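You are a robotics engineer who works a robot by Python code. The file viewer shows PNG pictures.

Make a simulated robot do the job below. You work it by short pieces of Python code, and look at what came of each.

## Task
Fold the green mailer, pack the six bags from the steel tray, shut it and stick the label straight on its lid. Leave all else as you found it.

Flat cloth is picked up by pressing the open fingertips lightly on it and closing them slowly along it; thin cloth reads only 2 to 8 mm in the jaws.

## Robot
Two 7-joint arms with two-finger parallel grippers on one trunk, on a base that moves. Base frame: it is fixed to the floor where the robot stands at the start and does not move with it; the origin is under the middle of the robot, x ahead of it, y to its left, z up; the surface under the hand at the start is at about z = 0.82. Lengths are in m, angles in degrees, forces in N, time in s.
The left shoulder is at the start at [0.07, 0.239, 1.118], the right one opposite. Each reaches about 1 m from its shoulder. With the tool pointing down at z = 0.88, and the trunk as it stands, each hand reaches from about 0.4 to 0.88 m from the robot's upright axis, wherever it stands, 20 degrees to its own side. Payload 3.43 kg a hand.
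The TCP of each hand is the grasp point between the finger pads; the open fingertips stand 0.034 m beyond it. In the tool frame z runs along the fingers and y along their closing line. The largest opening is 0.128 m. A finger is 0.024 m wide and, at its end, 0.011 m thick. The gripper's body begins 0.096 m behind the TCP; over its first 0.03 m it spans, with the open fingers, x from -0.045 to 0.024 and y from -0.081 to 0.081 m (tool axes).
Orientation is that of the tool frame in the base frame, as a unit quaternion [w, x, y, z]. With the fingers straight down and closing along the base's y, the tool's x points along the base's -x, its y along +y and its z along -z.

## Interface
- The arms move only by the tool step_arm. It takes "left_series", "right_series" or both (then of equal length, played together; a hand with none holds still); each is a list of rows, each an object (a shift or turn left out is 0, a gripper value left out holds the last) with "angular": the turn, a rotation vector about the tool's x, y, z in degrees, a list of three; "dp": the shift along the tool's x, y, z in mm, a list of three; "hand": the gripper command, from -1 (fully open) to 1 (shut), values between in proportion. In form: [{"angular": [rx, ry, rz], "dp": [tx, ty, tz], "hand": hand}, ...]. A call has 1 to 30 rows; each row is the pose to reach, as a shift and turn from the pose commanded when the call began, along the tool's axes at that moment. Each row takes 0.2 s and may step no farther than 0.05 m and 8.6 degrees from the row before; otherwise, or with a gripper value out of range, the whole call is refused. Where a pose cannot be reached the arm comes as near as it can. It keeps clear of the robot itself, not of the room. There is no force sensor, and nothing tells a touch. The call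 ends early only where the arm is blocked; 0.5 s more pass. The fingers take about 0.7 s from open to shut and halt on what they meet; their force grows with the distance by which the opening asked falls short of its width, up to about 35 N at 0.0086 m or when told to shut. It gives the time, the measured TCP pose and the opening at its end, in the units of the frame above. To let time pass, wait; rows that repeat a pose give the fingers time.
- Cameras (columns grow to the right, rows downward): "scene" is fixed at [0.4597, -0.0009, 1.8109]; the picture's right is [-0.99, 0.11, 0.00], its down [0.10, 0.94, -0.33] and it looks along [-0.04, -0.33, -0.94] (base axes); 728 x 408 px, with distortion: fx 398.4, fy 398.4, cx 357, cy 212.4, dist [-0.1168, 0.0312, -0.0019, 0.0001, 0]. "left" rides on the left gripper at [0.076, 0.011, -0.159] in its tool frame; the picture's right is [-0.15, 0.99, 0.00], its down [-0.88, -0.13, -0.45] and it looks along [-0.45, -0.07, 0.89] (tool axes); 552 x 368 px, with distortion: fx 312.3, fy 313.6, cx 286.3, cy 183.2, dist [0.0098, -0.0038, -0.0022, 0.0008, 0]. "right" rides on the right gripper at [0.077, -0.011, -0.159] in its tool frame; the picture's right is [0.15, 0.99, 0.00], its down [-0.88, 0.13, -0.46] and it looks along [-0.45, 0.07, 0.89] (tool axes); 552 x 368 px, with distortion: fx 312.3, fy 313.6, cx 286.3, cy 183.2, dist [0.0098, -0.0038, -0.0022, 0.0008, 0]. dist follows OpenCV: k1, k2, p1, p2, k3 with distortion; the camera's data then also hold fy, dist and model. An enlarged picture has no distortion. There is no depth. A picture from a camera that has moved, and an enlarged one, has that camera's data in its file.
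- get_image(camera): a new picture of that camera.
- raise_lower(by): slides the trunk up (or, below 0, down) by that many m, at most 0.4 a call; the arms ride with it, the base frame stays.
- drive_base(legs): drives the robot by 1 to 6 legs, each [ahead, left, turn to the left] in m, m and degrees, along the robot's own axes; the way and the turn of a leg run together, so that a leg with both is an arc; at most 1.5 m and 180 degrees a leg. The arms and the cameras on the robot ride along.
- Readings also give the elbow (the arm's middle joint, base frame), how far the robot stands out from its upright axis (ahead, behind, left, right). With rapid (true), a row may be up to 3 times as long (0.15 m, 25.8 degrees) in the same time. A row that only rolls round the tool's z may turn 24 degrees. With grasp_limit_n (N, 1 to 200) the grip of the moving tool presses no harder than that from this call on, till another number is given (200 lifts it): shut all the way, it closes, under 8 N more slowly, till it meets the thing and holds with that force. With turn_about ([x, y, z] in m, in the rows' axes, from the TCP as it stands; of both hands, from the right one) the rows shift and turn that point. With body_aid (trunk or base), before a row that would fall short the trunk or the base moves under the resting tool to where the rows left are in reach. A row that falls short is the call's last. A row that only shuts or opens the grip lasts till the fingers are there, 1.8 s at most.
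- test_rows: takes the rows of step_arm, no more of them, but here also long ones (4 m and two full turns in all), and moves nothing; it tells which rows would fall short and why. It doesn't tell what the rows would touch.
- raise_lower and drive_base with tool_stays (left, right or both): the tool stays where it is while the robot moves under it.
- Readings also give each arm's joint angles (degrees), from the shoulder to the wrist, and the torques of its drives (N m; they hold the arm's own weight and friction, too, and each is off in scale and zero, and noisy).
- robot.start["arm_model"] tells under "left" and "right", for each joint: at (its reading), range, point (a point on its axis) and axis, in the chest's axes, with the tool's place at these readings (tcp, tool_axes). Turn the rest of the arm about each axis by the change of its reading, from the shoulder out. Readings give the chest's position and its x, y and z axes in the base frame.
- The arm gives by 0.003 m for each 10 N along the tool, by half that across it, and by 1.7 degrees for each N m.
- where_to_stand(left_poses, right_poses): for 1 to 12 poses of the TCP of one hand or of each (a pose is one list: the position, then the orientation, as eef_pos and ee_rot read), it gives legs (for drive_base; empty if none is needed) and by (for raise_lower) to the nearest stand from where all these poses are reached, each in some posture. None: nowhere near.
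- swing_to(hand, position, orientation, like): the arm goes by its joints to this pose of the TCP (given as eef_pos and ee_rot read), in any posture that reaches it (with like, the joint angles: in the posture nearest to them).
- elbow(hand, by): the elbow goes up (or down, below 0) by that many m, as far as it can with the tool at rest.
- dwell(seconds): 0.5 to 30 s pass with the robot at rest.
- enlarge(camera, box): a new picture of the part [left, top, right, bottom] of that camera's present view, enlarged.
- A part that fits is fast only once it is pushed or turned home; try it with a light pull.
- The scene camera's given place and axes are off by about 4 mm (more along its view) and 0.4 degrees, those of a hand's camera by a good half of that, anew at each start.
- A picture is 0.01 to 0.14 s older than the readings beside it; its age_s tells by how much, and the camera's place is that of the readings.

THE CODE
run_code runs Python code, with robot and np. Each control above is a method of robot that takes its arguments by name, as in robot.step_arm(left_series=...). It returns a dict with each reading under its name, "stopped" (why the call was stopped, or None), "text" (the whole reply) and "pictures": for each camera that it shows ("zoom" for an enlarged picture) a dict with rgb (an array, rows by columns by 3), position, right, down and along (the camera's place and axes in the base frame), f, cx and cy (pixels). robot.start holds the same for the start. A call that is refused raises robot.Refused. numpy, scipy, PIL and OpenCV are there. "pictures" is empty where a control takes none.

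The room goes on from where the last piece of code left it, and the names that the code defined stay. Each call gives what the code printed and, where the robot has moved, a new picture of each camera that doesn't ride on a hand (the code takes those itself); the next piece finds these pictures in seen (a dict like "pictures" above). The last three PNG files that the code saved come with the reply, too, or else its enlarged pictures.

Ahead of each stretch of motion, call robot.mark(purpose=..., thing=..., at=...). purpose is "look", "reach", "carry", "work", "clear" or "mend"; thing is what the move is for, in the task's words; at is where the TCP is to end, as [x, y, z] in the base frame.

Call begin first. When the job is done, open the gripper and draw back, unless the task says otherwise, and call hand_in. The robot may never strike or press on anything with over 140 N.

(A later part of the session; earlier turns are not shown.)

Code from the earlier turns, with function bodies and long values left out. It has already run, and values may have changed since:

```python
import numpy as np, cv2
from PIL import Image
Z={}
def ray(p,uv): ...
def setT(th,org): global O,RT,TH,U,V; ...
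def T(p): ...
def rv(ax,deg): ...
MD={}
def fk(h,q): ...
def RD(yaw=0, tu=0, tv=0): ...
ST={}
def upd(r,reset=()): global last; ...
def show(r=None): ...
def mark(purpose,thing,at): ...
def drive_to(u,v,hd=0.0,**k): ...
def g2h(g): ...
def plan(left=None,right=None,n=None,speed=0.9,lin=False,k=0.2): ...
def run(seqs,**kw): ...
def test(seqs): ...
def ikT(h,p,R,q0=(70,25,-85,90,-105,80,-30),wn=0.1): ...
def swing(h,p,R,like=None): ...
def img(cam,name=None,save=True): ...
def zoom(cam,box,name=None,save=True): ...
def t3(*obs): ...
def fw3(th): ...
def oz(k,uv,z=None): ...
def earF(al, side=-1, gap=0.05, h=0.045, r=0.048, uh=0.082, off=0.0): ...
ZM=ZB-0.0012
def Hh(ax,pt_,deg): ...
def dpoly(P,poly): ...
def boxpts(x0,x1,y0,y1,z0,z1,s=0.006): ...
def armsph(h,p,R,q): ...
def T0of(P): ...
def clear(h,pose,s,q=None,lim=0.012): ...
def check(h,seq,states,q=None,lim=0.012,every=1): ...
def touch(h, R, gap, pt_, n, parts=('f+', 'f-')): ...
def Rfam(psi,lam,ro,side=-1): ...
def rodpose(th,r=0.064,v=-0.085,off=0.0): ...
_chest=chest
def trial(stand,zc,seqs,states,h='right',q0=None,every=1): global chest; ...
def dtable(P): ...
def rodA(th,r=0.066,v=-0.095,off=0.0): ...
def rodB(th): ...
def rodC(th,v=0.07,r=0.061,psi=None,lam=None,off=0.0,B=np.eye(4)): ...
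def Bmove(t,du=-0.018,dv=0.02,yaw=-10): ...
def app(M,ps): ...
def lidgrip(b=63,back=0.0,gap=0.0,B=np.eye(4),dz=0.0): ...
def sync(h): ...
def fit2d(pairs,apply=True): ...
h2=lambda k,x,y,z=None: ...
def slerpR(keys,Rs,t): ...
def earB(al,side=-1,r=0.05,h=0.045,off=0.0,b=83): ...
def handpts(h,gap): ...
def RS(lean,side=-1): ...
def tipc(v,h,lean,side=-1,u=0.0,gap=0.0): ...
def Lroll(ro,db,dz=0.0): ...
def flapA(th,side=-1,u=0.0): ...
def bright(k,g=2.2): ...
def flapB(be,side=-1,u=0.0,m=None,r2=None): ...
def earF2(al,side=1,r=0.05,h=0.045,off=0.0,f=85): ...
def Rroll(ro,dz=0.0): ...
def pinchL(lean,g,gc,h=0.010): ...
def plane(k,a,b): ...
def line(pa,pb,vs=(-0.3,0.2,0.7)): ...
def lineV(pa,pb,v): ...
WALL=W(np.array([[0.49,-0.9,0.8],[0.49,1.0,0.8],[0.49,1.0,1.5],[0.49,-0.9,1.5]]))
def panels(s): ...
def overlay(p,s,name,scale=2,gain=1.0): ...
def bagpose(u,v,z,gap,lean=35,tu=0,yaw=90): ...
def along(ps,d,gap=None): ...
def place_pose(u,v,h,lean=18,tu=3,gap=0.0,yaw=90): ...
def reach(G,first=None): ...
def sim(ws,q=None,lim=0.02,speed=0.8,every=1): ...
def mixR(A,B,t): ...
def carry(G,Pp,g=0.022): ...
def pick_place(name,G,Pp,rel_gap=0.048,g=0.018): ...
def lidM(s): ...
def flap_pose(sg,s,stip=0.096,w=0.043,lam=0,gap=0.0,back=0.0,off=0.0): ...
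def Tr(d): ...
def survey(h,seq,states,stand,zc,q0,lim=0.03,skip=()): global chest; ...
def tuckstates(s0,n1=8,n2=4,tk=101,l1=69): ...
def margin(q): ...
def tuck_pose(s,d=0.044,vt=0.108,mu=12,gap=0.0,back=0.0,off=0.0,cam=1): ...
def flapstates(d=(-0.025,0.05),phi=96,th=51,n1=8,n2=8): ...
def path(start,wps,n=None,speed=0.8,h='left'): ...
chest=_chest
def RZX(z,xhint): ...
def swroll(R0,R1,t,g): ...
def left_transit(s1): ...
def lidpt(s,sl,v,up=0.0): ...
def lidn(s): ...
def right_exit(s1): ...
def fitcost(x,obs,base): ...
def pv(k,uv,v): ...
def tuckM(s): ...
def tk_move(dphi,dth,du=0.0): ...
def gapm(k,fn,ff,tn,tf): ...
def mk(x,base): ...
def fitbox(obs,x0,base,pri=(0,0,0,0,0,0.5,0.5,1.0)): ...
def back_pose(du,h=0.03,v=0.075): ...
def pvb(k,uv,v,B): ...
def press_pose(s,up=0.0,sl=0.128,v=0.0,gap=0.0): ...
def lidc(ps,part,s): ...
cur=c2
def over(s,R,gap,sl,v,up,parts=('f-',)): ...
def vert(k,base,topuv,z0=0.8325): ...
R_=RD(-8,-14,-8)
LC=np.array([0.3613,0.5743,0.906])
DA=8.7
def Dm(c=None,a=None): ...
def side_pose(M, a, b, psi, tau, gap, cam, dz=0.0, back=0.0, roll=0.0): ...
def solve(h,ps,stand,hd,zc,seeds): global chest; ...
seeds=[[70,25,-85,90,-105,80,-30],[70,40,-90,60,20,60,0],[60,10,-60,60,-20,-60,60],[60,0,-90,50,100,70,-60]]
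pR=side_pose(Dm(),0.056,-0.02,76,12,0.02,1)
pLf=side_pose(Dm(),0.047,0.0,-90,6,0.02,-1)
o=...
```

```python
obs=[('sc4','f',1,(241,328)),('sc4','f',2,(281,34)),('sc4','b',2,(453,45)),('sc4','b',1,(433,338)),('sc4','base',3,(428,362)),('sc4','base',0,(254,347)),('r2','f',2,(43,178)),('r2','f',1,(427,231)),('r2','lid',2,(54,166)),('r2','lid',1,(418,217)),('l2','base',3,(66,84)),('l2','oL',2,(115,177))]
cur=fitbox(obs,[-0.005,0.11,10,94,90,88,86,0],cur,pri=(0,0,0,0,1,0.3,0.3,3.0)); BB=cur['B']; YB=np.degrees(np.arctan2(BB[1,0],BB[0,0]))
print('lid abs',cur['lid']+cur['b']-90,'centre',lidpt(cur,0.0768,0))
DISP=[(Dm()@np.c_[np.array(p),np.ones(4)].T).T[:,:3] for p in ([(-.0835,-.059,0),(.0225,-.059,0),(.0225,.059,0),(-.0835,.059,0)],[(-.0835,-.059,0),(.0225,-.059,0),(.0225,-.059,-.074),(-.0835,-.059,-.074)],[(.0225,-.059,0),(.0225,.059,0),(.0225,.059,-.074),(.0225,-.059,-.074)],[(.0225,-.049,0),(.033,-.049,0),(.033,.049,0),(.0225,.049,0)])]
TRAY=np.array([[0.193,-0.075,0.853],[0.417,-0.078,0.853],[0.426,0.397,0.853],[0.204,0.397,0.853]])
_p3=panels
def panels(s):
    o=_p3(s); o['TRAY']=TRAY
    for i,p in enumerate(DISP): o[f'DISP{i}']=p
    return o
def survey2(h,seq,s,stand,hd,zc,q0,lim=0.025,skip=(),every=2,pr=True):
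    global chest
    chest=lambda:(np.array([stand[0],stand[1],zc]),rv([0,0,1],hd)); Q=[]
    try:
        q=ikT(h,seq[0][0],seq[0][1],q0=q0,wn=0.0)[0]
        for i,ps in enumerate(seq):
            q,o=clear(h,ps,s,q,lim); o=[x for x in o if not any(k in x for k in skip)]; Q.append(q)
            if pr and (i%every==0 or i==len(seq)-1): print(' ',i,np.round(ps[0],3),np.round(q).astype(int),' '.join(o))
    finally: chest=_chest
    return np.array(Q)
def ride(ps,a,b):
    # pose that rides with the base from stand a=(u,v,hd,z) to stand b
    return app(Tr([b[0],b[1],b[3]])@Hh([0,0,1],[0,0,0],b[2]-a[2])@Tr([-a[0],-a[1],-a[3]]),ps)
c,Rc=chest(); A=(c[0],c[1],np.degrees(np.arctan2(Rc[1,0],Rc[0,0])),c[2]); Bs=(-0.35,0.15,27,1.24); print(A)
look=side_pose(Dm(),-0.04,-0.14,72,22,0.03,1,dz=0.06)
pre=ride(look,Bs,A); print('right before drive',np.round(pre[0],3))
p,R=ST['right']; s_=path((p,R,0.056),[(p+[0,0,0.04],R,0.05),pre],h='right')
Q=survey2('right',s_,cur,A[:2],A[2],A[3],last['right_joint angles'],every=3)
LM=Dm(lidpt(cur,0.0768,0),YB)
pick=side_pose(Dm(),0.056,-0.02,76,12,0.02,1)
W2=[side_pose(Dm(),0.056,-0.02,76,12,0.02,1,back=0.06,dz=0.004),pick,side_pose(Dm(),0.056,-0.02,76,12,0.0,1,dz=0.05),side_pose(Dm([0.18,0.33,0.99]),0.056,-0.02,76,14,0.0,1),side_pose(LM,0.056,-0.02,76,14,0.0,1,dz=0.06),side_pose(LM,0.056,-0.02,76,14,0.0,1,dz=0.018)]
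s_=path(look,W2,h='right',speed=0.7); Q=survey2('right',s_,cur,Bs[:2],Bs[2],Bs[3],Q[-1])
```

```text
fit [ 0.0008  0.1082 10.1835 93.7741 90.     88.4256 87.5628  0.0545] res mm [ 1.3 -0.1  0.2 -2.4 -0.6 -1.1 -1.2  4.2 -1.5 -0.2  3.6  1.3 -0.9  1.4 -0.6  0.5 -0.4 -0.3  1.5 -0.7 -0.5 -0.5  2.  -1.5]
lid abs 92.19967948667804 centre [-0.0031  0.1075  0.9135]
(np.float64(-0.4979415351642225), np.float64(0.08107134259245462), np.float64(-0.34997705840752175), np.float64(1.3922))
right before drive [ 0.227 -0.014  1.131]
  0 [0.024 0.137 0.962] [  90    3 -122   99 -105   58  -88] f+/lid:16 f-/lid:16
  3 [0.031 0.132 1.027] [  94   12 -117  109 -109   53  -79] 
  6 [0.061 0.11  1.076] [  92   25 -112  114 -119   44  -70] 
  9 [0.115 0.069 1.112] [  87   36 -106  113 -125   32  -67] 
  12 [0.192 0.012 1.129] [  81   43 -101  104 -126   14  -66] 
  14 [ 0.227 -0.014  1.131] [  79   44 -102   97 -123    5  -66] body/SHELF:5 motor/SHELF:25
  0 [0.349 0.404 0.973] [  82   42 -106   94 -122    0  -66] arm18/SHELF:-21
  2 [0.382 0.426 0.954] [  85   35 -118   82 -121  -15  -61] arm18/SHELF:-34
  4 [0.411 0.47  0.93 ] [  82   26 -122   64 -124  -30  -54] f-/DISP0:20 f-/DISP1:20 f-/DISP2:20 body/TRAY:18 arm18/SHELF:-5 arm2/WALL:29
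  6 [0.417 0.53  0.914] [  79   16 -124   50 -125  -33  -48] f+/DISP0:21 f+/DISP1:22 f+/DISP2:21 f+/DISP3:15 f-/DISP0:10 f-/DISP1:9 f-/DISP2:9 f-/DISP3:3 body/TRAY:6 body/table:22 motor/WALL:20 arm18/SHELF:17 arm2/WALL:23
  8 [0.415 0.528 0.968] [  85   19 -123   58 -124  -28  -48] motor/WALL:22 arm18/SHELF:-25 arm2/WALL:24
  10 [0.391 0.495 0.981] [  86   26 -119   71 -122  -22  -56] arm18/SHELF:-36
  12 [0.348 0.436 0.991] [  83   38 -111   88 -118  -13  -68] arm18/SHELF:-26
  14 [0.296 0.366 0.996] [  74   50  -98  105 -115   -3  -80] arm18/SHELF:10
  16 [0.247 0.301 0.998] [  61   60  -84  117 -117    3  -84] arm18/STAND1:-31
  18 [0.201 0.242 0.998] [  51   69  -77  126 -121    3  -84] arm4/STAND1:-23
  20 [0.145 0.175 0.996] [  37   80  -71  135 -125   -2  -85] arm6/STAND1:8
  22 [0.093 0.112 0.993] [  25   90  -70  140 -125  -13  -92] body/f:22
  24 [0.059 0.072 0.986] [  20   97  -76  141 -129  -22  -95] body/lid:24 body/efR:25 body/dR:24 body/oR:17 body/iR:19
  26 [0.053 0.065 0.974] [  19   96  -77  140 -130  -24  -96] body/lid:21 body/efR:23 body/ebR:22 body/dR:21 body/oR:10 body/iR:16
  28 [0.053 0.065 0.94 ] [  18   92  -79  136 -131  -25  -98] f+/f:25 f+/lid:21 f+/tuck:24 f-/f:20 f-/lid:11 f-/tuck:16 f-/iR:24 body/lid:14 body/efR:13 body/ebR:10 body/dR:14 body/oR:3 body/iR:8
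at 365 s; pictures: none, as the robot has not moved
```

```python
def setchest(st):
    global chest
    chest=_chest if st is None else (lambda:(np.array([st[0],st[1],st[3]]),rv([0,0,1],st[2])))
rng=np.random.default_rng(0)
def scan(h,ps,st,s,n=60,lim=0.04,skip=('f+','f-','body','motor','cam')):
    setchest(st); out=[]; lo,hi=MD[h]['rng'].T
    try:
        for k in range(n):
            q,ep,er,P=ikT(h,ps[0],ps[1],q0=lo+(hi-lo)*rng.uniform(0.15,0.85,7),wn=0)
            if ep<0.001 and er<0.5 and all(np.abs(q-o[0]).max()>14 for o in out): out.append((q,P[3],[x for x in clear(h,ps,s,q,lim)[1] if not any(x.startswith(y) for y in skip)]))
    finally: setchest(None)
    return sorted(out,key=lambda o:(o[0][5]>0,o[0][2]))
for psi in (62,72):
  for st in [(-0.40,0.08,0,1.22),(-0.40,0.0,-10,1.22)]:
    print('psi',psi,st)
    for q,e,o in scan('left',side_pose(Dm(),0.058,-0.02,psi,12,0.02,1),st,cur): print('  ',np.round(q).astype(int),'m',round(margin(q)),'elb',np.round(e,2),' '.join(o))
p=img('scene','sc0',save=False)
def scray(uv): o=T(p['position']); return o,(ray(p,np.array([uv],float))[0])@RT
o,d1=scray((553,266)); _,d2=scray((470,263)); A_=np.c_[d1,-d2]; b_=np.array([-0.497,0.081,1.394])-np.array([-0.398,0.079,1.272]); t=np.linalg.lstsq(A_,b_,rcond=None)[0]; print('chest corner rel',o+d1*t[0]-[-0.497,0.081,1.394],A_@t-b_)
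```

```text
psi 62 (-0.4, 0.08, 0, 1.22)
   [  87   14 -143   52   50  -87   42] m 4 elb [0.08 0.4  1.17] arm2/TRAY:37
   [  73   22 -101   52   13  -97   25] m 18 elb [0.06 0.45 1.09] arm2/TRAY:37
   [ 64  22 -78  52  -6 -98  15] m 17 elb [0.04 0.45 1.05] arm2/TRAY:37
   [ 58  20 -60  52 -22 -96   7] m 19 elb [0.02 0.44 1.01] arm2/TRAY:37
   [ 51  14 -38  52 -41 -90  -2] m 25 elb [0.01 0.41 0.98] arm2/TRAY:37
   [ 48   9 -24  52 -54 -85  -7] m 30 elb [0.   0.38 0.96] arm2/TRAY:37
   [ 46   1  -4  52 -71 -76 -12] m 24 elb [-0.    0.33  0.95] arm4/f:19 arm18/lid:24 arm4/tuck:33 arm18/efL:17 arm18/ebL:32 arm18/dL:24 arm18/oL:13 arm18/iL:18 arm2/TRAY:37 arm18/table:48
   [ 46  -5  10  52 -84 -68 -14] m 18 elb [-0.    0.29  0.95] arm4/f:-5 arm17/b:44 arm18/lid:-6 arm4/tuck:7 arm18/efL:-12 arm18/ebL:6 arm18/dL:-6 arm18/oL:-17 arm18/iL:-13 arm2/TRAY:37
   [  50  -15   36   52 -109  -55  -12] m 8 elb [0.01 0.23 0.97] arm4/f:4 arm17/b:48 arm18/lid:-2 arm4/tuck:9 arm18/efL:1 arm18/ebL:20 arm18/dL:-0 arm18/oL:-1 arm18/iL:-3 arm2/TRAY:37
   [  59  -22   64   52 -140  -44   -2] m 1 elb [0.02 0.19 1.02] arm5/f:45 arm18/lid:47 arm2/TRAY:37
   [ 75 -23 107  52 164 -40  27] m 0 elb [0.06 0.19 1.11] arm2/TRAY:37
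   [ 88 -14 147  52 116 -52  47] m 0 elb [0.09 0.24 1.18] arm2/TRAY:37
   [  58   20  -63   52  161   96 -172] m 0 elb [0.03 0.44 1.02] arm2/TRAY:37
   [ 46   4 -11  52 115  79 169] m 3 elb [-0.    0.34  0.95] arm5/f:31 arm18/lid:40 arm4/tuck:47 arm5/efL:32 arm18/ebL:48 arm18/dL:40 arm18/oL:29 arm18/iL:34 arm2/TRAY:37
   [ 46  -4   8  52  97  69 167] m 5 elb [-0.    0.3   0.95] arm4/f:-3 arm17/b:45 arm18/lid:-3 arm4/tuck:10 arm18/efL:-9 arm18/ebL:8 arm18/dL:-3 arm18/oL:-14 arm18/iL:-10 arm2/TRAY:37 arm18/table:50
   [ 49 -12  29  52  78  58 167] m 5 elb [0.   0.25 0.96] arm4/f:-4 arm17/b:41 arm18/lid:-11 arm4/tuck:1 arm18/efL:-11 arm18/ebL:8 arm18/dL:-11 arm18/oL:-14 arm18/iL:-15 arm2/TRAY:37
   [ 53 -17  45  52  61  51 171] m 1 elb [0.01 0.22 0.99] arm4/f:16 arm18/lid:13 arm4/tuck:21 arm18/efL:21 arm18/ebL:39 arm18/dL:19 arm18/oL:20 arm18/iL:17 arm2/TRAY:37
   [  65  -23   80   52   20   41 -172] m 0 elb [0.04 0.18 1.05] arm2/TRAY:37
   [  76  -22  109   52  -18   40 -152] m 1 elb [0.06 0.19 1.11] arm2/TRAY:37
   [  88  -14  146   52  -64   52 -134] m 1 elb [0.09 0.24 1.18] arm2/TRAY:37
psi 62 (-0.4, 0.0, -10, 1.22)
   [  83   41 -124   64   29  -92   38] m 23 elb [0.08 0.43 1.16] arm2/TRAY:37
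   [ 63  45 -82  64   2 -97  20] m 18 elb [0.04 0.45 1.07] arm2/TRAY:37
   [ 52  42 -58  64 -14 -96   9] m 19 elb [0.03 0.44 1.02] arm2/TRAY:37
   [ 45  37 -40  64 -27 -93   1] m 22 elb [0.01 0.42 0.99] arm2/TRAY:37
   [ 39  27 -17  64 -45 -84 -10] m 31 elb [0.   0.37 0.94] arm5/f:44 arm5/efL:44 arm5/oL:41 arm5/iL:48 arm2/TRAY:37 arm18/table:41
   [ 37  20  -2  64 -57 -77 -16] m 38 elb [-0.    0.32  0.92] arm18/base:42 arm4/f:7 arm16/b:40 arm18/lid:12 arm4/tuck:21 arm18/efL:4 arm17/ebL:18 arm18/dL:12 arm18/oL:0 arm18/iL:6 arm2/TRAY:37 arm18/table:22
   [ 39   9  19  64 -75 -64 -22] m 32 elb [0.01 0.25 0.91] arm18/base:13 arm4/f:-43 arm16/b:15 arm18/lid:-60 arm4/tuck:-40 arm18/efL:-62 arm18/ebL:-26 arm18/dL:-60 arm18/oL:-58 arm18/iL:-64 arm8/TRAY:35 arm18/table:14
   [  50   -6   55   64 -109  -40  -21] m 17 elb [0.04 0.15 0.96] arm4/f:-8 arm18/lid:-13 arm18/tuck:-6 arm2/TRAY:37
   [  67  -11   91   64 -164  -25    8] m 0 elb [0.08 0.11 1.05] arm2/TRAY:37
   [ 74 -10 106  64 164 -25  30] m 0 elb [0.1  0.11 1.1 ] arm2/TRAY:37
   [  91   34 -147   64 -135   84 -132] m 0 elb [0.11 0.39 1.2 ] arm2/TRAY:37
   [  50   41  -55   64  164   95 -172] m 0 elb [0.02 0.43 1.02] arm2/TRAY:37
   [ 44  -1  39  64  87  50 156] m 16 elb [0.02 0.19 0.93] arm18/base:33 arm4/f:-33 arm16/b:30 arm18/lid:-43 arm4/tuck:-28 arm18/efL:8 arm17/ebL:21 arm18/dL:2 arm18/oL:11 arm18/iL:5 arm2/TRAY:37 arm18/table:34
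   [ 50  -6  55  64  72  41 158] m 14 elb [0.04 0.15 0.96] arm4/f:-9 arm18/lid:-14 arm18/tuck:-7 arm5/efL:50 arm5/iL:50 arm2/TRAY:37
   [ 60 -11  76  64  44  29 171] m 1 elb [0.07 0.11 1.01] arm18/f:34 arm18/lid:39 arm18/tuck:39 arm2/TRAY:37
   [  67  -11   91   64   16   25 -172] m 0 elb [0.08 0.11 1.05] arm2/TRAY:37
   [  77  -10  111   64  -28   26 -143] m 13 elb [0.11 0.11 1.11] arm2/TRAY:37
   [  86   -4  131   64  -60   35 -125] m 16 elb [0.13 0.14 1.17] arm2/TRAY:37
psi 72 (-0.4, 0.08, 0, 1.22)
   [  79    7 -140   28   56  -87   31] m 7 elb [0.08 0.35 1.12] arm2/WALL:39 arm2/TRAY:37
   [  75   10 -116   28   33  -92   27] m 23 elb [0.08 0.36 1.1 ] arm2/WALL:39 arm2/TRAY:37
   [ 67  11 -75  28  -7 -94  16] m 21 elb [0.06 0.37 1.06] arm2/WALL:39 arm2/TRAY:37
   [ 62   8 -47  28 -33 -92   9] m 23 elb [0.05 0.36 1.04] arm2/WALL:39 arm2/TRAY:37
   [ 58   2 -18  28 -62 -86   4] m 25 elb [0.05 0.33 1.02] arm2/WALL:39 arm2/TRAY:37
   [ 58  -5  18  28 -98 -76   2] m 18 elb [0.05 0.29 1.02] arm18/f:47 arm18/efL:49 arm18/oL:46 arm18/iL:48 arm2/WALL:39 arm2/TRAY:37
   [  60   -9   37   28 -116  -71    4] m 14 elb [0.05 0.27 1.03] arm2/WALL:39 arm2/TRAY:37
   [  66  -13   70   28 -150  -65   10] m 10 elb [0.06 0.25 1.06] arm2/WALL:39 arm2/TRAY:37
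   [ 76 -12 122  28 155 -64  25] m 9 elb [0.08 0.26 1.1 ] arm2/WALL:39 arm2/TRAY:37
   [  80    6 -144   28 -120   86 -148] m 3 elb [0.08 0.35 1.12] arm2/WALL:39 arm2/TRAY:37
   [  72   11  -98   28 -164   94 -157] m 0 elb [0.07 0.37 1.08] arm2/WALL:39 arm2/TRAY:37
   [  65   10  -65   28  164   94 -166] m 0 elb [0.06 0.37 1.05] arm2/WALL:39 arm2/TRAY:37
   [  67  -13   76   28   24   64 -168] m 4 elb [0.06 0.25 1.06] arm2/WALL:39 arm2/TRAY:37
   [  75  -13  114   28  -16   64 -157] m 10 elb [0.07 0.26 1.1 ] arm2/WALL:39 arm2/TRAY:37
   [  80   -8  147   28  -51   69 -149] m 0 elb [0.08 0.28 1.12] arm2/WALL:39 arm2/TRAY:37
psi 72 (-0.4, 0.0, -10, 1.22)
   [  79   35 -119   49   34  -94   34] m 21 elb [0.1  0.38 1.13] arm2/WALL:39 arm2/TRAY:37
   [ 65  37 -82  49   5 -99  20] m 16 elb [0.07 0.4  1.07] arm2/WALL:39 arm2/TRAY:37
   [ 54  33 -49  49 -22 -97   8] m 18 elb [0.05 0.38 1.02] arm2/WALL:39 arm2/TRAY:37
   [ 48  25 -23  49 -44 -91  -2] m 24 elb [0.04 0.34 0.98] arm18/f:37 arm18/lid:46 arm18/efL:38 arm18/dL:47 arm18/oL:34 arm18/iL:39 arm2/WALL:39 arm2/TRAY:37
   [ 46  20  -8  49 -58 -85  -6] m 30 elb [0.04 0.31 0.96] arm18/f:3 arm18/lid:12 arm18/tuck:16 arm18/efL:4 arm17/ebL:47 arm18/dL:12 arm18/oL:0 arm18/iL:4 arm2/WALL:39 arm2/TRAY:37
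   [  50    3   37   49 -101  -63  -11] m 26 elb [0.06 0.21 0.97] arm18/f:-9 arm18/lid:-5 arm18/tuck:-5 arm18/efL:15 arm18/dL:13 arm18/oL:16 arm18/iL:12 arm2/WALL:39 arm2/TRAY:37
   [  57   -3   59   49 -125  -53   -6] m 20 elb [0.07 0.17 1.  ] arm18/f:21 arm18/lid:27 arm18/tuck:27 arm2/WALL:39 arm2/TRAY:37
   [ 77  -4 113  49 164 -44  26] m 0 elb [0.12 0.15 1.11] arm2/WALL:39 arm2/TRAY:37
   [ 85   1 138  49 130 -51  40] m 9 elb [0.13 0.18 1.16] arm2/WALL:39 arm2/TRAY:37
   [  76   36 -112   49 -151   95 -148] m 13 elb [0.09 0.39 1.12] arm2/WALL:39 arm2/TRAY:37
   [  71   37  -98   49 -163   98 -153] m 1 elb [0.08 0.39 1.1 ] arm2/WALL:39 arm2/TRAY:37
   [  54   33  -51   49  159   97 -172] m 0 elb [0.05 0.38 1.02] arm2/WALL:39 arm2/TRAY:37
   [ 46  13  10  49 106  77 170] m 2 elb [0.04 0.27 0.96] arm18/f:-22 arm18/lid:-17 arm18/tuck:-14 arm18/efL:-22 arm18/ebL:29 arm18/dL:-17 arm18/oL:-24 arm18/iL:-23 arm2/WALL:39 arm2/TRAY:37
   [ 48   7  25  49  91  69 169] m 3 elb [0.05 0.23 0.96] arm18/f:-18 arm18/lid:-15 arm18/tuck:-14 arm18/efL:-10 arm17/ebL:35 arm18/dL:-10 arm18/oL:-9 arm18/iL:-12 arm2/WALL:39 arm2/TRAY:37
   [ 53   0  46  49  70  59 171] m 1 elb [0.06 0.19 0.98] arm18/f:1 arm18/lid:6 arm18/tuck:6 arm18/efL:35 arm18/dL:33 arm18/oL:37 arm18/iL:32 arm2/WALL:39 arm2/TRAY:37
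   [  79   -3  120   49  -26   46 -149] m 20 elb [0.12 0.16 1.13] arm2/WALL:39 arm2/TRAY:37
   [  85    2  139   49  -51   52 -139] m 8 elb [0.13 0.19 1.16] arm2/WALL:39 arm2/TRAY:37
chest corner rel [ 0.1185  0.1136 -0.1753] [-0.0011  0.005  -0.0012]
at 365 s; pictures: none, as the robot has not moved
```

```python
PSI=68
def SP(M,tau=12,gap=0.02,**k): return side_pose(M,0.057,-0.018,PSI,tau,gap,1,**k)
B1=(-0.375,0.06,-20,A[3]); B2=(-0.62,0.05,-5,A[3])
for q,e,o in scan('left',SP(Dm()),B1,cur,n=80):
    if q[5]<0 and q[2]<0: print('  ',np.round(q).astype(int),'m',round(margin(q)),'elb',np.round(e,2),' '.join(o))
LM=Dm(lidpt(dict(cur,lid=90+90-cur['b']),0.0768,0),YB-90)
print('lay',np.round(SP(LM)[0],3))
for q,e,o in scan('left',SP(LM,dz=0.02),B2,cur,n=80):
    if q[5]<0 and q[2]<0: print('  ',np.round(q).astype(int),'m',round(margin(q)),'elb',np.round(e,2),' '.join(o))
after=side_pose(Tr([0.30,0.27,1.03]),0,0,40,18,0.02,1); pre=ride(after,B1,A); print('pre',np.round(pre[0],3))
for q,e,o in scan('left',pre,A,cur,n=80):
    if q[5]<0 and q[2]<0: print('  ',np.round(q).astype(int),'m',round(margin(q)),'elb',np.round(e,2),' '.join(o))
```

```text
[  65   35 -131   46   45  -87   53] m 16 elb [0.15 0.37 1.22] arm4/SHELF:13 arm2/TRAY:37
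   [ 54  39 -99  46  20 -93  43] m 22 elb [0.12 0.4  1.18] arm2/TRAY:37
   [ 49  39 -83  46   8 -94  38] m 21 elb [0.11 0.4  1.16] arm2/TRAY:37
   [ 41  37 -61  46  -9 -94  30] m 21 elb [0.08 0.4  1.13] arm2/TRAY:37
   [ 36  34 -44  46 -23 -92  24] m 23 elb [0.07 0.39 1.11] arm2/TRAY:37
   [ 31  28 -21  46 -43 -87  16] m 28 elb [0.05 0.37 1.08] arm2/TRAY:37
   [ 30  21  -1  46 -61 -80  10] m 35 elb [0.04 0.33 1.06] arm2/TRAY:37
lay [-0.043  0.055  0.923]
   [  62   19 -128  107  -28  -96   32] m 19 elb [-0.17  0.37  1.18] 
   [  45   26 -104  107  -40  -84   14] m 31 elb [-0.24  0.42  1.1 ] 
   [ 34  27 -89 107 -45 -76   5] m 37 elb [-0.3   0.43  1.07] 
   [ 15  23 -63 107 -50 -59 -11] m 37 elb [-0.4   0.41  1.  ] 
   [ -2   9 -37 107 -49 -38 -34] m 32 elb [-0.52  0.33  0.97] 
   [ -9  -3 -23 107 -39 -26 -57] m 20 elb [-0.57  0.25  0.97] 
   [-11  -8 -17 107 -29 -22 -72] m 15 elb [-0.59  0.22  0.97] 
   [-12 -15 -11 107 -14 -19 -93] m 8 elb [-0.6   0.18  0.98] 
   [ -13  -19   -7  107   -2  -18 -108] m 4 elb [-0.6   0.15  0.99] 
   [ -14  -23   -3  107   11  -19 -125] m 0 elb [-0.61  0.12  1.  ] 
pre [0.051 0.478 1.041]
   [  90   28 -144  117   40 -114   76] m 1 elb [-0.04  0.51  1.37] 
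   [  19   32  -43  117  -39 -115   -9] m 0 elb [-0.28  0.53  1.05] 
   [  7  13 -18 117 -56 -94 -29] m 21 elb [-0.35  0.41  0.98]
at 365 s; pictures: none, as the robot has not moved
```

```python
pre=side_pose(Tr([0.14,0.44,1.015]),0,0,30,25,0.02,1); after=ride(pre,A,B1); print('after',np.round(after[0],3))
sols=[s for s in scan('left',pre,A,cur,n=100) if s[0][5]<0 and s[0][2]<0]
for q,e,o in sols: print('  ',np.round(q).astype(int),'m',round(margin(q)),'elb',np.round(e,2),' '.join(o))
qpre=min(sols,key=lambda s:abs(s[0][2]+85))[0]
for f in (0.33,0.66,1):
    st=tuple(np.array(A)+(np.array(B1)-A)*f); setchest(st); print(f,clear('left',ride(pre,A,st),cur,qpre,0.05)[1]); setchest(None)
look=SP(Dm(),tau=16,back=0.085,dz=0.008)
s_=path(after,[side_pose(Tr([0.375,0.33,0.985]),0,0,45,20,0.02,1),look,SP(Dm())],speed=0.8); Q=survey2('left',s_,cur,B1[:2],B1[2],B1[3],qpre,lim=0.025)
parkR=(np.array([-0.01,-0.085,1.08]),RD(0,-8,-8),0.0)
p,R=ST['right']; s_=path((p,R,0.056),[(p+[0,0,0.04],R,0.05),parkR],h='right'); QR=survey2('right',s_,cur,A[:2],A[2],A[3],last['right_joint angles'],every=4)
for f in (0.33,0.66,1):
    st=tuple(np.array(A)+(np.array(B1)-A)*f); setchest(st); print(f,np.round(ride(parkR,A,st)[0],3),clear('right',ride(parkR,A,st),cur,QR[-1],0.07)[1]); setchest(None)
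```

```text
after [0.316 0.178 1.029]
   [  93   33 -147  120   14  -96   59] m 0 elb [-0.06  0.54  1.39] 
   [  76   45 -121  120    3  -99   36] m 16 elb [-0.12  0.6   1.3 ] 
   [ 58  49 -96 120  -5 -99  20] m 16 elb [-0.17  0.62  1.23] 
   [ 44  49 -77 120 -11 -97   9] m 18 elb [-0.21  0.62  1.18] 
   [ 27  44 -54 120 -18 -93  -7] m 22 elb [-0.26  0.6   1.11] 
   [ 14  33 -33 120 -24 -86 -24] m 24 elb [-0.31  0.54  1.04] 
   [  8  21 -20 120 -28 -79 -38] m 24 elb [-0.35  0.47  1.  ] 
0.33 []
0.66 []
1 []
  0 [0.319 0.187 1.028] [ 43  49 -77 119 -11 -99   9] 
  2 [0.33  0.228 1.018] [  42   47  -75  114  -11 -105   13] 
  4 [0.344 0.279 1.005] [  41   46  -72  106  -10 -110   18] 
  6 [0.36  0.333 0.989] [  40   45  -68   96   -8 -113   22] 
  8 [0.377 0.393 0.969] [  41   43  -65   82   -6 -112   25] 
  10 [0.395 0.456 0.946] [  42   39  -62   63   -5 -108   28] 
  12 [0.409 0.517 0.92 ] [ 42  38 -63  50  -6 -97  30] f+/DISP0:23 f+/DISP1:24 f+/DISP2:23 f+/DISP3:18 f-/DISP0:5 f-/DISP1:3 f-/DISP2:3 f-/DISP3:0 body/TRAY:9
  13 [0.413 0.533 0.913] [ 42  38 -64  46  -7 -94  31] f+/DISP0:20 f+/DISP1:21 f+/DISP2:20 f+/DISP3:15 f-/DISP0:3 f-/DISP1:3 f-/DISP2:3 f-/DISP3:2 body/TRAY:5 body/table:21
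  0 [0.024 0.137 0.966] [  90    3 -122   99 -105   58  -88] f+/lid:19 f-/lid:19
  4 [0.015 0.08  1.051] [  99   14 -119  113 -102   59  -84] 
  8 [-0.01  -0.085  1.08 ] [ 104   40 -124  128 -105   56  -89] 
0.33 [ 0.009 -0.146  1.08 ] []
0.66 [ 0.021 -0.204  1.08 ] []
1 [ 0.029 -0.26   1.08 ] []
at 365 s; pictures: none, as the robot has not moved
```

```python
def fkT(h,q):
    c,Rc=chest(); pp,RR,P,A_=fk(h,np.array(q,float)); return Rc@pp+c,Rc@RR,P@Rc.T+c
p,R=ST['left']
up=(np.array([0.06,0.40,1.02]),rv([0,0,1],12)@rv([1,0,0],14)@R,0.02); print(np.round(up[1][:,2],2))
s_=path((p,R,0.02),[up]); Q=survey2('left',s_,cur,A[:2],A[2],A[3],last['left_joint angles'],every=2); q0=Q[-1]
q1=min(sols,key=lambda s:abs(s[0][2]+96))[0]
for t in np.linspace(0,1,9):
    q=q0+(q1-q0)*t; pp,RR,P=fkT('left',q); print(round(t,2),np.round(pp,3),np.round(RR[:,2],2),'elb',np.round(P[3],2),clear('left',(pp,RR,0.02),cur,q,0.06)[1])
```

```text
[ 0.34 -0.85 -0.39]
  0 [0.038 0.358 0.964] [  67   58 -120   82   20   53   20] 
  2 [0.053 0.387 1.003] [  76   65 -124   91   16   41   27] 
  3 [0.06 0.4  1.02] [  82   67 -126   95   14   35   31] 
0.0 [0.059 0.399 1.017] [ 0.34 -0.86 -0.39] elb [-0.24  0.71  1.34] []
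0.12 [0.083 0.387 0.984] [ 0.43 -0.74 -0.52] elb [-0.23  0.7   1.33] []
0.25 [0.105 0.38  0.961] [ 0.52 -0.6  -0.61] elb [-0.22  0.69  1.32] []
0.38 [0.123 0.379 0.948] [ 0.61 -0.44 -0.66] elb [-0.21  0.68  1.31] []
0.5 [0.137 0.382 0.947] [ 0.7  -0.27 -0.67] elb [-0.2   0.67  1.29] []
0.62 [0.145 0.388 0.957] [ 0.76 -0.09 -0.64] elb [-0.19  0.66  1.28] []
0.75 [0.144 0.398 0.974] [ 0.81  0.09 -0.58] elb [-0.18  0.65  1.26] []
0.88 [0.134 0.41  0.999] [ 0.82  0.27 -0.51] elb [-0.18  0.64  1.25] []
1.0 [0.112 0.424 1.027] [ 0.78  0.45 -0.43] elb [-0.17  0.62  1.23] []
at 365 s; pictures: none, as the robot has not moved
```

```python
up=(np.array([0.07,0.385,1.0]),rv([0,0,1],14)@rv([1,0,0],16)@R,0.02)
s_=path((p,R,0.02),[up]); Q=survey2('left',s_,cur,A[:2],A[2],A[3],last['left_joint angles'],every=9); q0=Q[-1]
pre=side_pose(Tr([0.165,0.43,1.0]),0,0,14,32,0.02,1); after=ride(pre,A,B1); print('after',np.round(after[0],3))
sols=[s for s in scan('left',pre,A,cur,n=100) if s[0][5]<0 and s[0][2]<0]; q1=min(sols,key=lambda s:abs(s[0][2]+96))[0]; print(np.round(q1))
for t in np.linspace(0,1,7):
    q=q0+(q1-q0)*t; pp,RR,P=fkT('left',q); print(round(t,2),np.round(pp,3),np.round(RR[:,2],2),'elb',np.round(P[3],2),clear('left',(pp,RR,0.02),cur,q,0.06)[1])
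for f in (0.33,0.66,1):
    st=tuple(np.array(A)+(np.array(B1)-A)*f); setchest(st); print(f,clear('left',ride(pre,A,st),cur,q1,0.06)[1]); setchest(None)
```

```text
0 [0.041 0.354 0.96 ] [  66   58 -120   82   20   52   20] 
  3 [0.07  0.385 1.   ] [  79   65 -125   95   17   30   28] 
after [0.338 0.169 1.018]
[  66.   56. -103.  119.   -0.  -75.   15.]
0.0 [0.069 0.384 0.997] [ 0.37 -0.83 -0.42] elb [-0.23  0.7   1.33] []
0.17 [0.089 0.376 0.969] [ 0.45 -0.7  -0.55] elb [-0.22  0.69  1.33] []
0.33 [0.107 0.375 0.954] [ 0.55 -0.54 -0.64] elb [-0.21  0.68  1.32] []
0.5 [0.124 0.381 0.951] [ 0.64 -0.37 -0.67] elb [-0.2   0.68  1.31] []
0.67 [0.135 0.391 0.962] [ 0.72 -0.18 -0.67] elb [-0.2   0.67  1.3 ] []
0.83 [0.14  0.405 0.984] [ 0.79  0.01 -0.62] elb [-0.19  0.66  1.29] []
1.0 [0.136 0.422 1.015] [ 0.82  0.2  -0.53] elb [-0.19  0.66  1.27] []
0.33 []
0.66 []
1 ['body/SHELF:57', 'arm7/SHELF:51']
at 365 s; pictures: none, as the robot has not moved
```

```python
up=(np.array([0.075,0.385,0.99]),rv([0,0,1],16)@rv([1,0,0],18)@ST['left'][1],0.02)
p,R=ST['right']
S=plan(left=[up],right=[(p+[0,0,0.04],R,0.05),parkR],speed=0.85)
mark('clear','mailer lid',parkR[0])
r=run(S); show()
zoom('scene',[285,150,400,305],'sc4'); bright('sc4',1.8)
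img('left','l2'); bright('l2',1.8)
img('right','r2'); bright('r2',1.6)
```

```text
left T [0.0745 0.3853 0.9904] err mm [-0.5  0.3  0.4] rot err [-0.2  0.2 -0.2] gap 0.0201 q [79.1, 64.7, -125.2, 95.6, 18.2, 27.3, 27.0] tau [14.37, 6.8, 7.1, -1.22, 0.32, 0.48, 0.18] elb [-0.23  0.69  1.34]
right T [-0.0125 -0.0855  1.0791] err mm [-2.5 -0.5 -0.9] rot err [-0.1 -0.   0. ] gap 0.0 q [104.0, 40.3, -123.5, 129.4, -106.9, 56.5, -87.4] tau [22.65, -1.76, 3.78, 1.22, -0.36, -0.34, -0.25] elb [-0.09 -0.42  1.46]
t 367.6 stopped None base [-0.0133, -0.1518, -21.1] chest [-0.498  0.079  1.395]
at 368 s; pictures: scene, sc4.png, l2.png, r2.png
```

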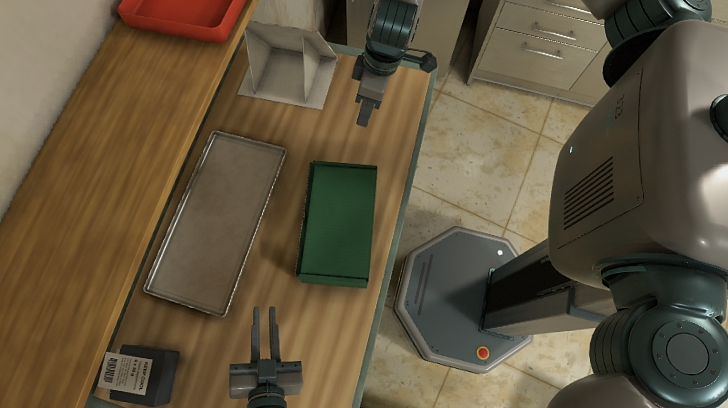

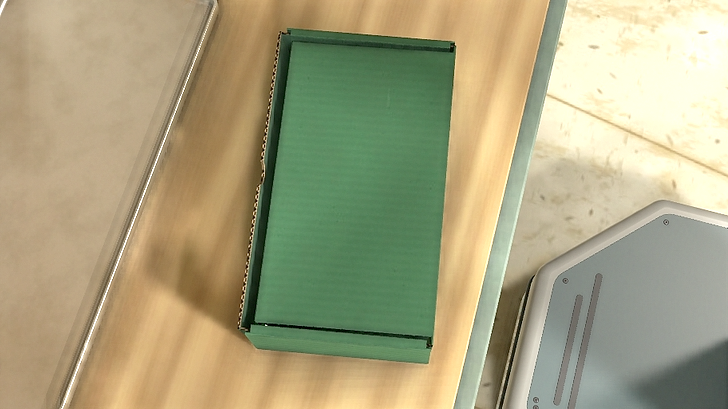

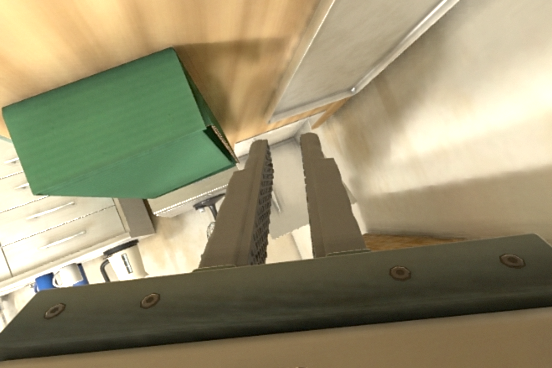

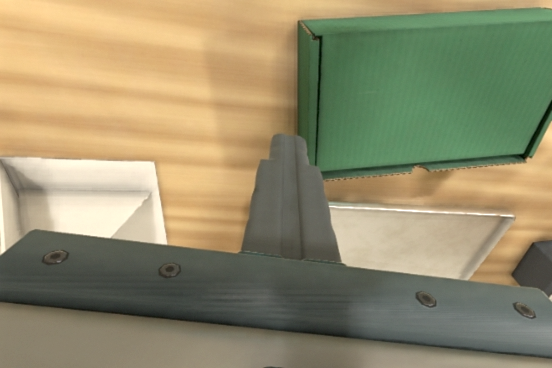

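```python
zoom('left',[160,95,260,190],'l4'); bright('l4',2.2)
zoom('right',[285,5,552,190],'r4'); bright('r4',2.0)
zoom('scene',[285,155,390,225],'sc5'); bright('sc5',2.0)
```

```text
at 368 s; pictures: l4.png, r4.png, sc5.png
```

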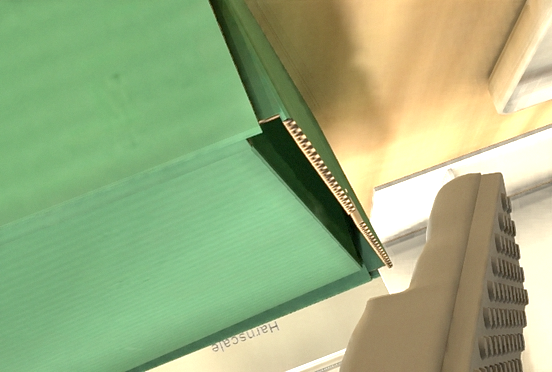

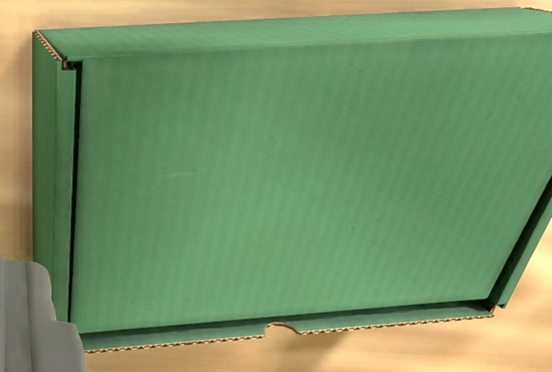

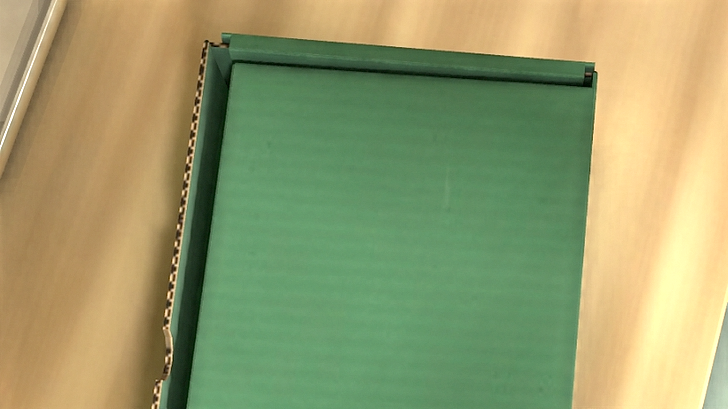

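```python
zoom('scene',[280,225,385,295],'sc6'); bright('sc6',2.0)
```

```text
at 368 s; pictures: sc6.png
```

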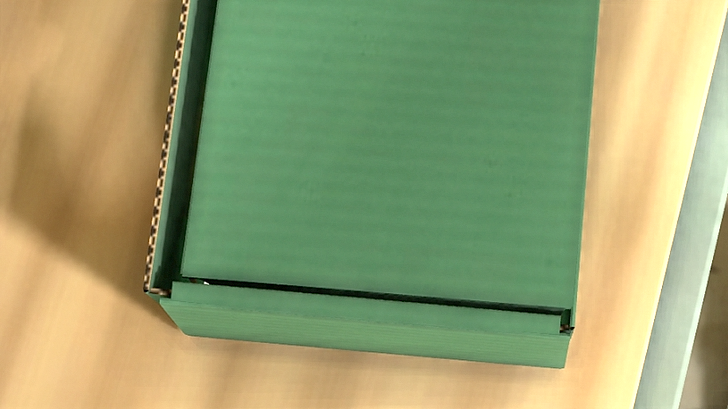

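```python
FLc=t3(('sc6',181,277),('r4',489,299),('l4',247,140)); FRc=t3(('sc5',232,62),('l4',361,268)); BRc=t3(('sc5',594,87),('r4',82,61))
t3(('sc6',146,291),('r4',494,315),('l4',286,121)); t3(('sc5',206,42),('l4',391,265))
BLc=oz('sc6',(576,309),ZM+0.082); print(BLc)
for a,b in ((FRc,FLc),(BRc,BLc),(BRc,FRc),(BLc,FLc)): print(round(np.degrees(np.arctan2(*(b-a)[[1,0]])),2),np.linalg.norm(b-a).round(4))
print('centre',(FLc+FRc+BRc+BLc)/4)
mark('reach','label',SP(Dm())[0])
try:
    r=swing('left',pre[0],pre[1],like=q1); show()
except robot.Refused as e: print('refused',e)
```

```text
[0.0485 0.2547 0.9124] h mm 77.0 [0.1 1.3 1.3]
[ 0.0951 -0.0125  0.9093] h mm 73.9 [0.6 0.6]
[-0.0577 -0.0379  0.9151] h mm 79.7 [0.1 0.1]
[0.0588 0.2639 0.914 ] h mm 78.6 [1.  1.3 0.4]
[ 0.1086 -0.0176  0.9119] h mm 76.5 [0. 0.]
[-0.1042  0.2284  0.9162]
99.88 0.2713
99.9 0.2703
9.44 0.155
9.8 0.155
centre [-0.0046  0.1082  0.9132]
left T [0.1362 0.4215 1.0181] err mm [-0.8 -1.5  0.1] rot err [-0.  -0.   0.2] gap 0.0201 q [64.3, 56.4, -101.0, 119.3, -1.0, -74.8, 14.6] tau [14.76, 9.57, 7.87, 1.36, -0.67, -0.51, 0.15] elb [-0.19  0.66  1.28]
right T [-0.0121 -0.0855  1.079 ] err mm [-2.1 -0.5 -1. ] rot err [0. 0. 0.] gap 0.0 q [103.9, 40.2, -123.5, 129.4, -106.9, 56.5, -87.3] tau [22.86, -1.09, 3.82, 1.38, -0.37, -0.35, -0.24] elb [-0.09 -0.42  1.46]
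t 371.7 stopped None base [-0.0133, -0.1518, -21.1] chest [-0.497  0.079  1.395]
at 372 s; pictures: scene
```

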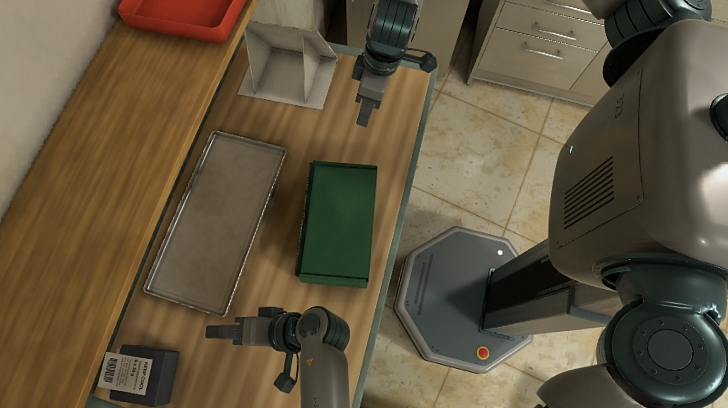

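```python
img('left','la'); bright('la',1.5)
LID=dict(c=np.array([-0.0046,0.1082,0.914]),yaw=9.8)
r=drive_to(B1[0],B1[1],hd=B1[2]); show(); print(r['text'][:120])
img('left','lb'); bright('lb',1.5)
```

```text
left T [0.3373 0.1688 1.0197] err mm [0. 0. 0.] rot err [0. 0. 0.] gap 0.0201 q [64.2, 56.5, -101.0, 119.2, -1.1, -74.7, 14.6] tau [15.24, 8.58, 7.27, 1.2, -0.48, -0.43, 0.26] elb [0.1  0.5  1.27]
right T [ 0.0238 -0.2601  1.08  ] err mm [0. 0. 0.] rot err [0. 0. 0.] gap 0.0 q [103.9, 40.2, -123.5, 129.4, -106.9, 56.5, -87.3] tau [21.88, -1.68, 3.68, 1.1, -0.27, -0.45, -0.29] elb [-0.17 -0.54  1.46]
t 374.1 stopped None base [0.0922, -0.2099, -41.0] chest [-0.377  0.061  1.396]
time: 374.1
left_eef_pos: [0.8015, -0.3665, 1.0197]
left_ee_rot: [0.414, 0.744, 0.459, 0.254]
left_finger_gap: 0.0201
le
at 374 s; pictures: scene, la.png, lb.png
```

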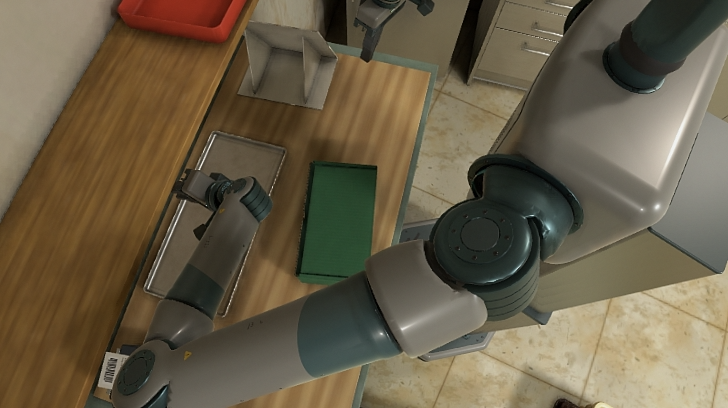

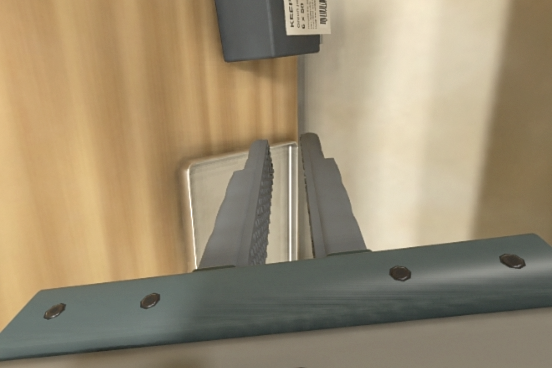

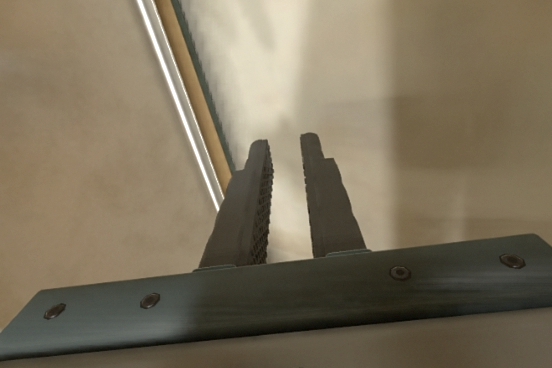

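```python
im=Z['la']['rgb'][0:80,200:350]; Image.fromarray(np.clip(cv2.resize(im,None,fx=6,fy=6,interpolation=cv2.INTER_CUBIC)*1.5,0,255).astype(np.uint8)).save('crop.png')
t3(('lab0',418,134),('la',286.5,35)); t3(('lab0',169,105),('la',330.5,33))
print('wall foot',[np.round(oz('lb',uv,0.821),3) for uv in [(182,5),(210,90),(236,165)]],'board edge',[np.round(oz('lb',uv,0.8325),3) for uv in [(172,5),(200,90),(229,170)]])
look=SP(Dm(),tau=14,back=0.075,dz=0.006)
Wl=[side_pose(Tr([0.392,0.30,0.975]),0,0,25,24,0.02,1),side_pose(Tr([0.402,0.41,0.95]),0,0,55,18,0.02,1),look]
S=plan(left=Wl,speed=0.8); check('left',S['left'],cur,lim=0.04); test(S)
```

```text
[0.3099 0.5284 0.9081] h mm 72.7 [0.3 0.3]
[0.4222 0.546  0.9076] h mm 72.2 [0.9 0.9]
wall foot [array([0.482, 0.259, 0.821]), array([0.483, 0.169, 0.821]), array([0.485, 0.063, 0.821])] board edge [array([0.46 , 0.26 , 0.832]), array([0.458, 0.177, 0.832]), array([0.46 , 0.072, 0.832])]
l 0 [0.34  0.179 1.017] [  64   56 -101  118   -1  -77   16] 
l 1 [0.344 0.198 1.012] [  62   56 -100  117   -2  -80   18] 
l 2 [0.35  0.222 1.006] [  61   56 -100  115   -3  -84   21] 
l 3 [0.355 0.246 1.   ] [ 60  55 -99 113  -3 -88  24] 
l 4 [0.36  0.268 0.994] [ 58  54 -98 110  -3 -92  27] 
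l 5 [0.365 0.29  0.988] [ 57  53 -97 107  -2 -95  30] 
l 6 [0.369 0.311 0.982] [ 56  52 -96 103   0 -98  32] 
l 7 [0.373 0.33  0.976] [  56   51  -95   99    2 -101   34] 
l 8 [0.377 0.35  0.97 ] [  55   50  -94   95    3 -103   35] 
l 9 [0.381 0.369 0.965] [  54   48  -92   89    5 -105   37] 
l 10 [0.385 0.39  0.959] [  53   47  -91   84    7 -106   38] 
l 11 [0.388 0.412 0.952] [  53   45  -89   77    9 -107   39] 
l 12 [0.392 0.435 0.946] [  53   43  -88   69   11 -107   40] 
l 13 [0.395 0.452 0.941] [  52   41  -87   63   12 -106   40] f-/DISP0:37 f-/DISP1:37 f-/DISP2:38 body/TRAY:34
l 14 [0.396 0.462 0.938] [  52   40  -87   59   13 -106   40] f+/DISP0:39 f+/DISP1:39 f+/DISP2:39 f-/DISP0:27 f-/DISP1:27 f-/DISP2:27 f-/DISP3:37 body/TRAY:30
15 rows: every row is in reach
at 374 s; pictures: scene, crop.png
```

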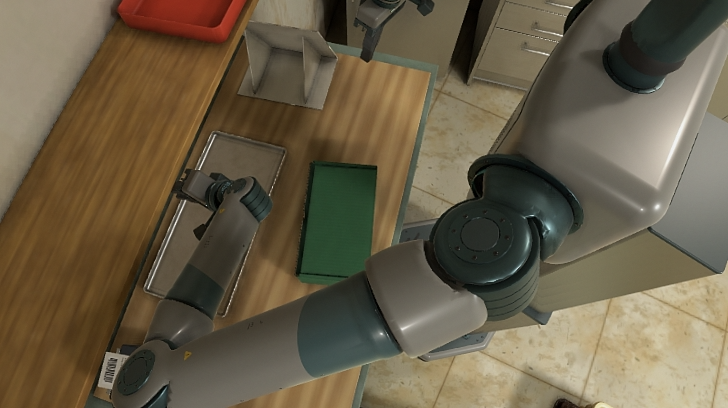

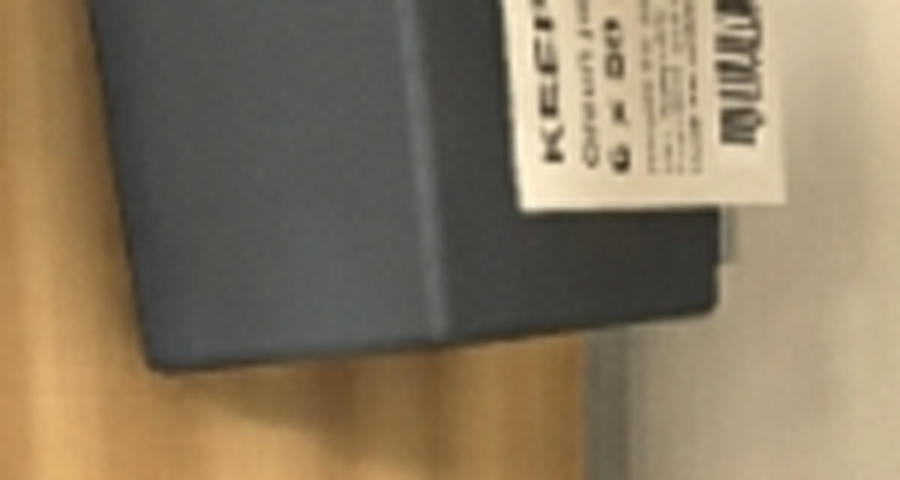

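```python
r=run(S); show()
img('left','l1'); bright('l1',1.6)
zoom('left',[200,20,360,150],'l2'); bright('l2',1.7)
```

```text
left T [0.3953 0.4618 0.9384] err mm [-0.7 -0.4  0. ] rot err [-0.1  0.2  0.2] gap 0.0201 q [51.9, 40.6, -85.7, 59.6, 12.8, -106.0, 39.9] tau [18.52, 11.62, 5.75, -1.55, -0.53, -1.01, 0.12] elb [0.11 0.41 1.18]
right T [ 0.024  -0.26    1.0798] err mm [ 0.2  0.1 -0.2] rot err [-0.   0.1  0. ] gap 0.0 q [104.0, 40.3, -123.5, 129.5, -106.9, 56.5, -87.2] tau [22.28, -0.8, 3.87, 1.02, -0.32, -0.39, -0.28] elb [-0.17 -0.54  1.46]
t 377.6 stopped None base [0.0922, -0.2098, -41.0] chest [-0.376  0.061  1.396]
at 378 s; pictures: scene, l1.png, l2.png
```

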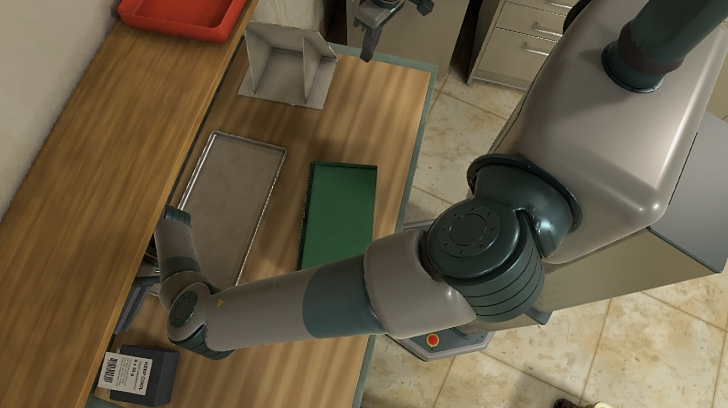

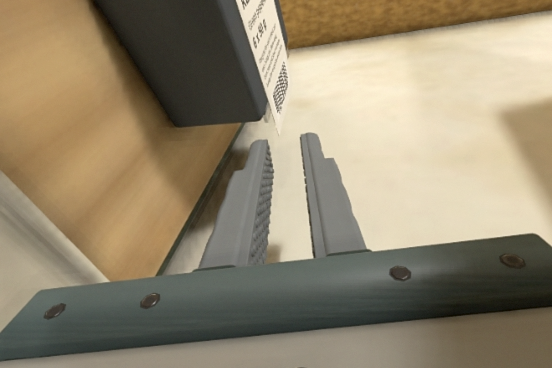

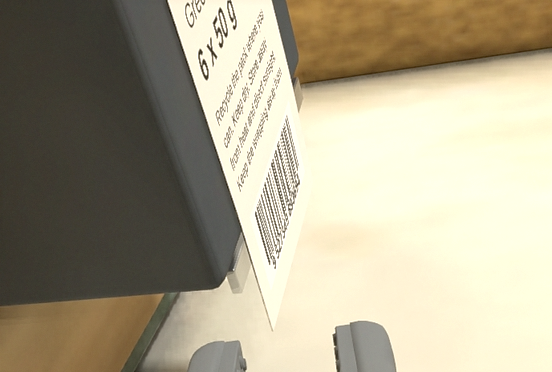

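```python
zoom('left',[245,95,305,145],'l3'); bright('l3',1.4)
zoom('scene',[100,345,135,370],'lab1'); bright('lab1',1.7)
c1=t3(('lab0',169,105),('l2',274,331)); c2_=t3(('lab0',112,291),('l2',308,168))
pl=t3(('lab0',230,83),('l2',241,291)); pl2=t3(('lab0',248,85),('l2',233,272)); t3(('lab0',260,63),('l2',222,285))
```

```text
[0.422  0.5449 0.9082] h mm 72.8 [0.1 0.1]
[0.4081 0.6201 0.9076] h mm 72.2 [2.4 2.4]
[0.4    0.5298 0.9078] h mm 72.4 [0.2 0.2]
[0.3929 0.5285 0.9073] h mm 71.9 [0.5 0.5]
[0.3913 0.5186 0.9077] h mm 72.3 [0.1 0.1]
at 378 s; pictures: l3.png, lab1.png
```

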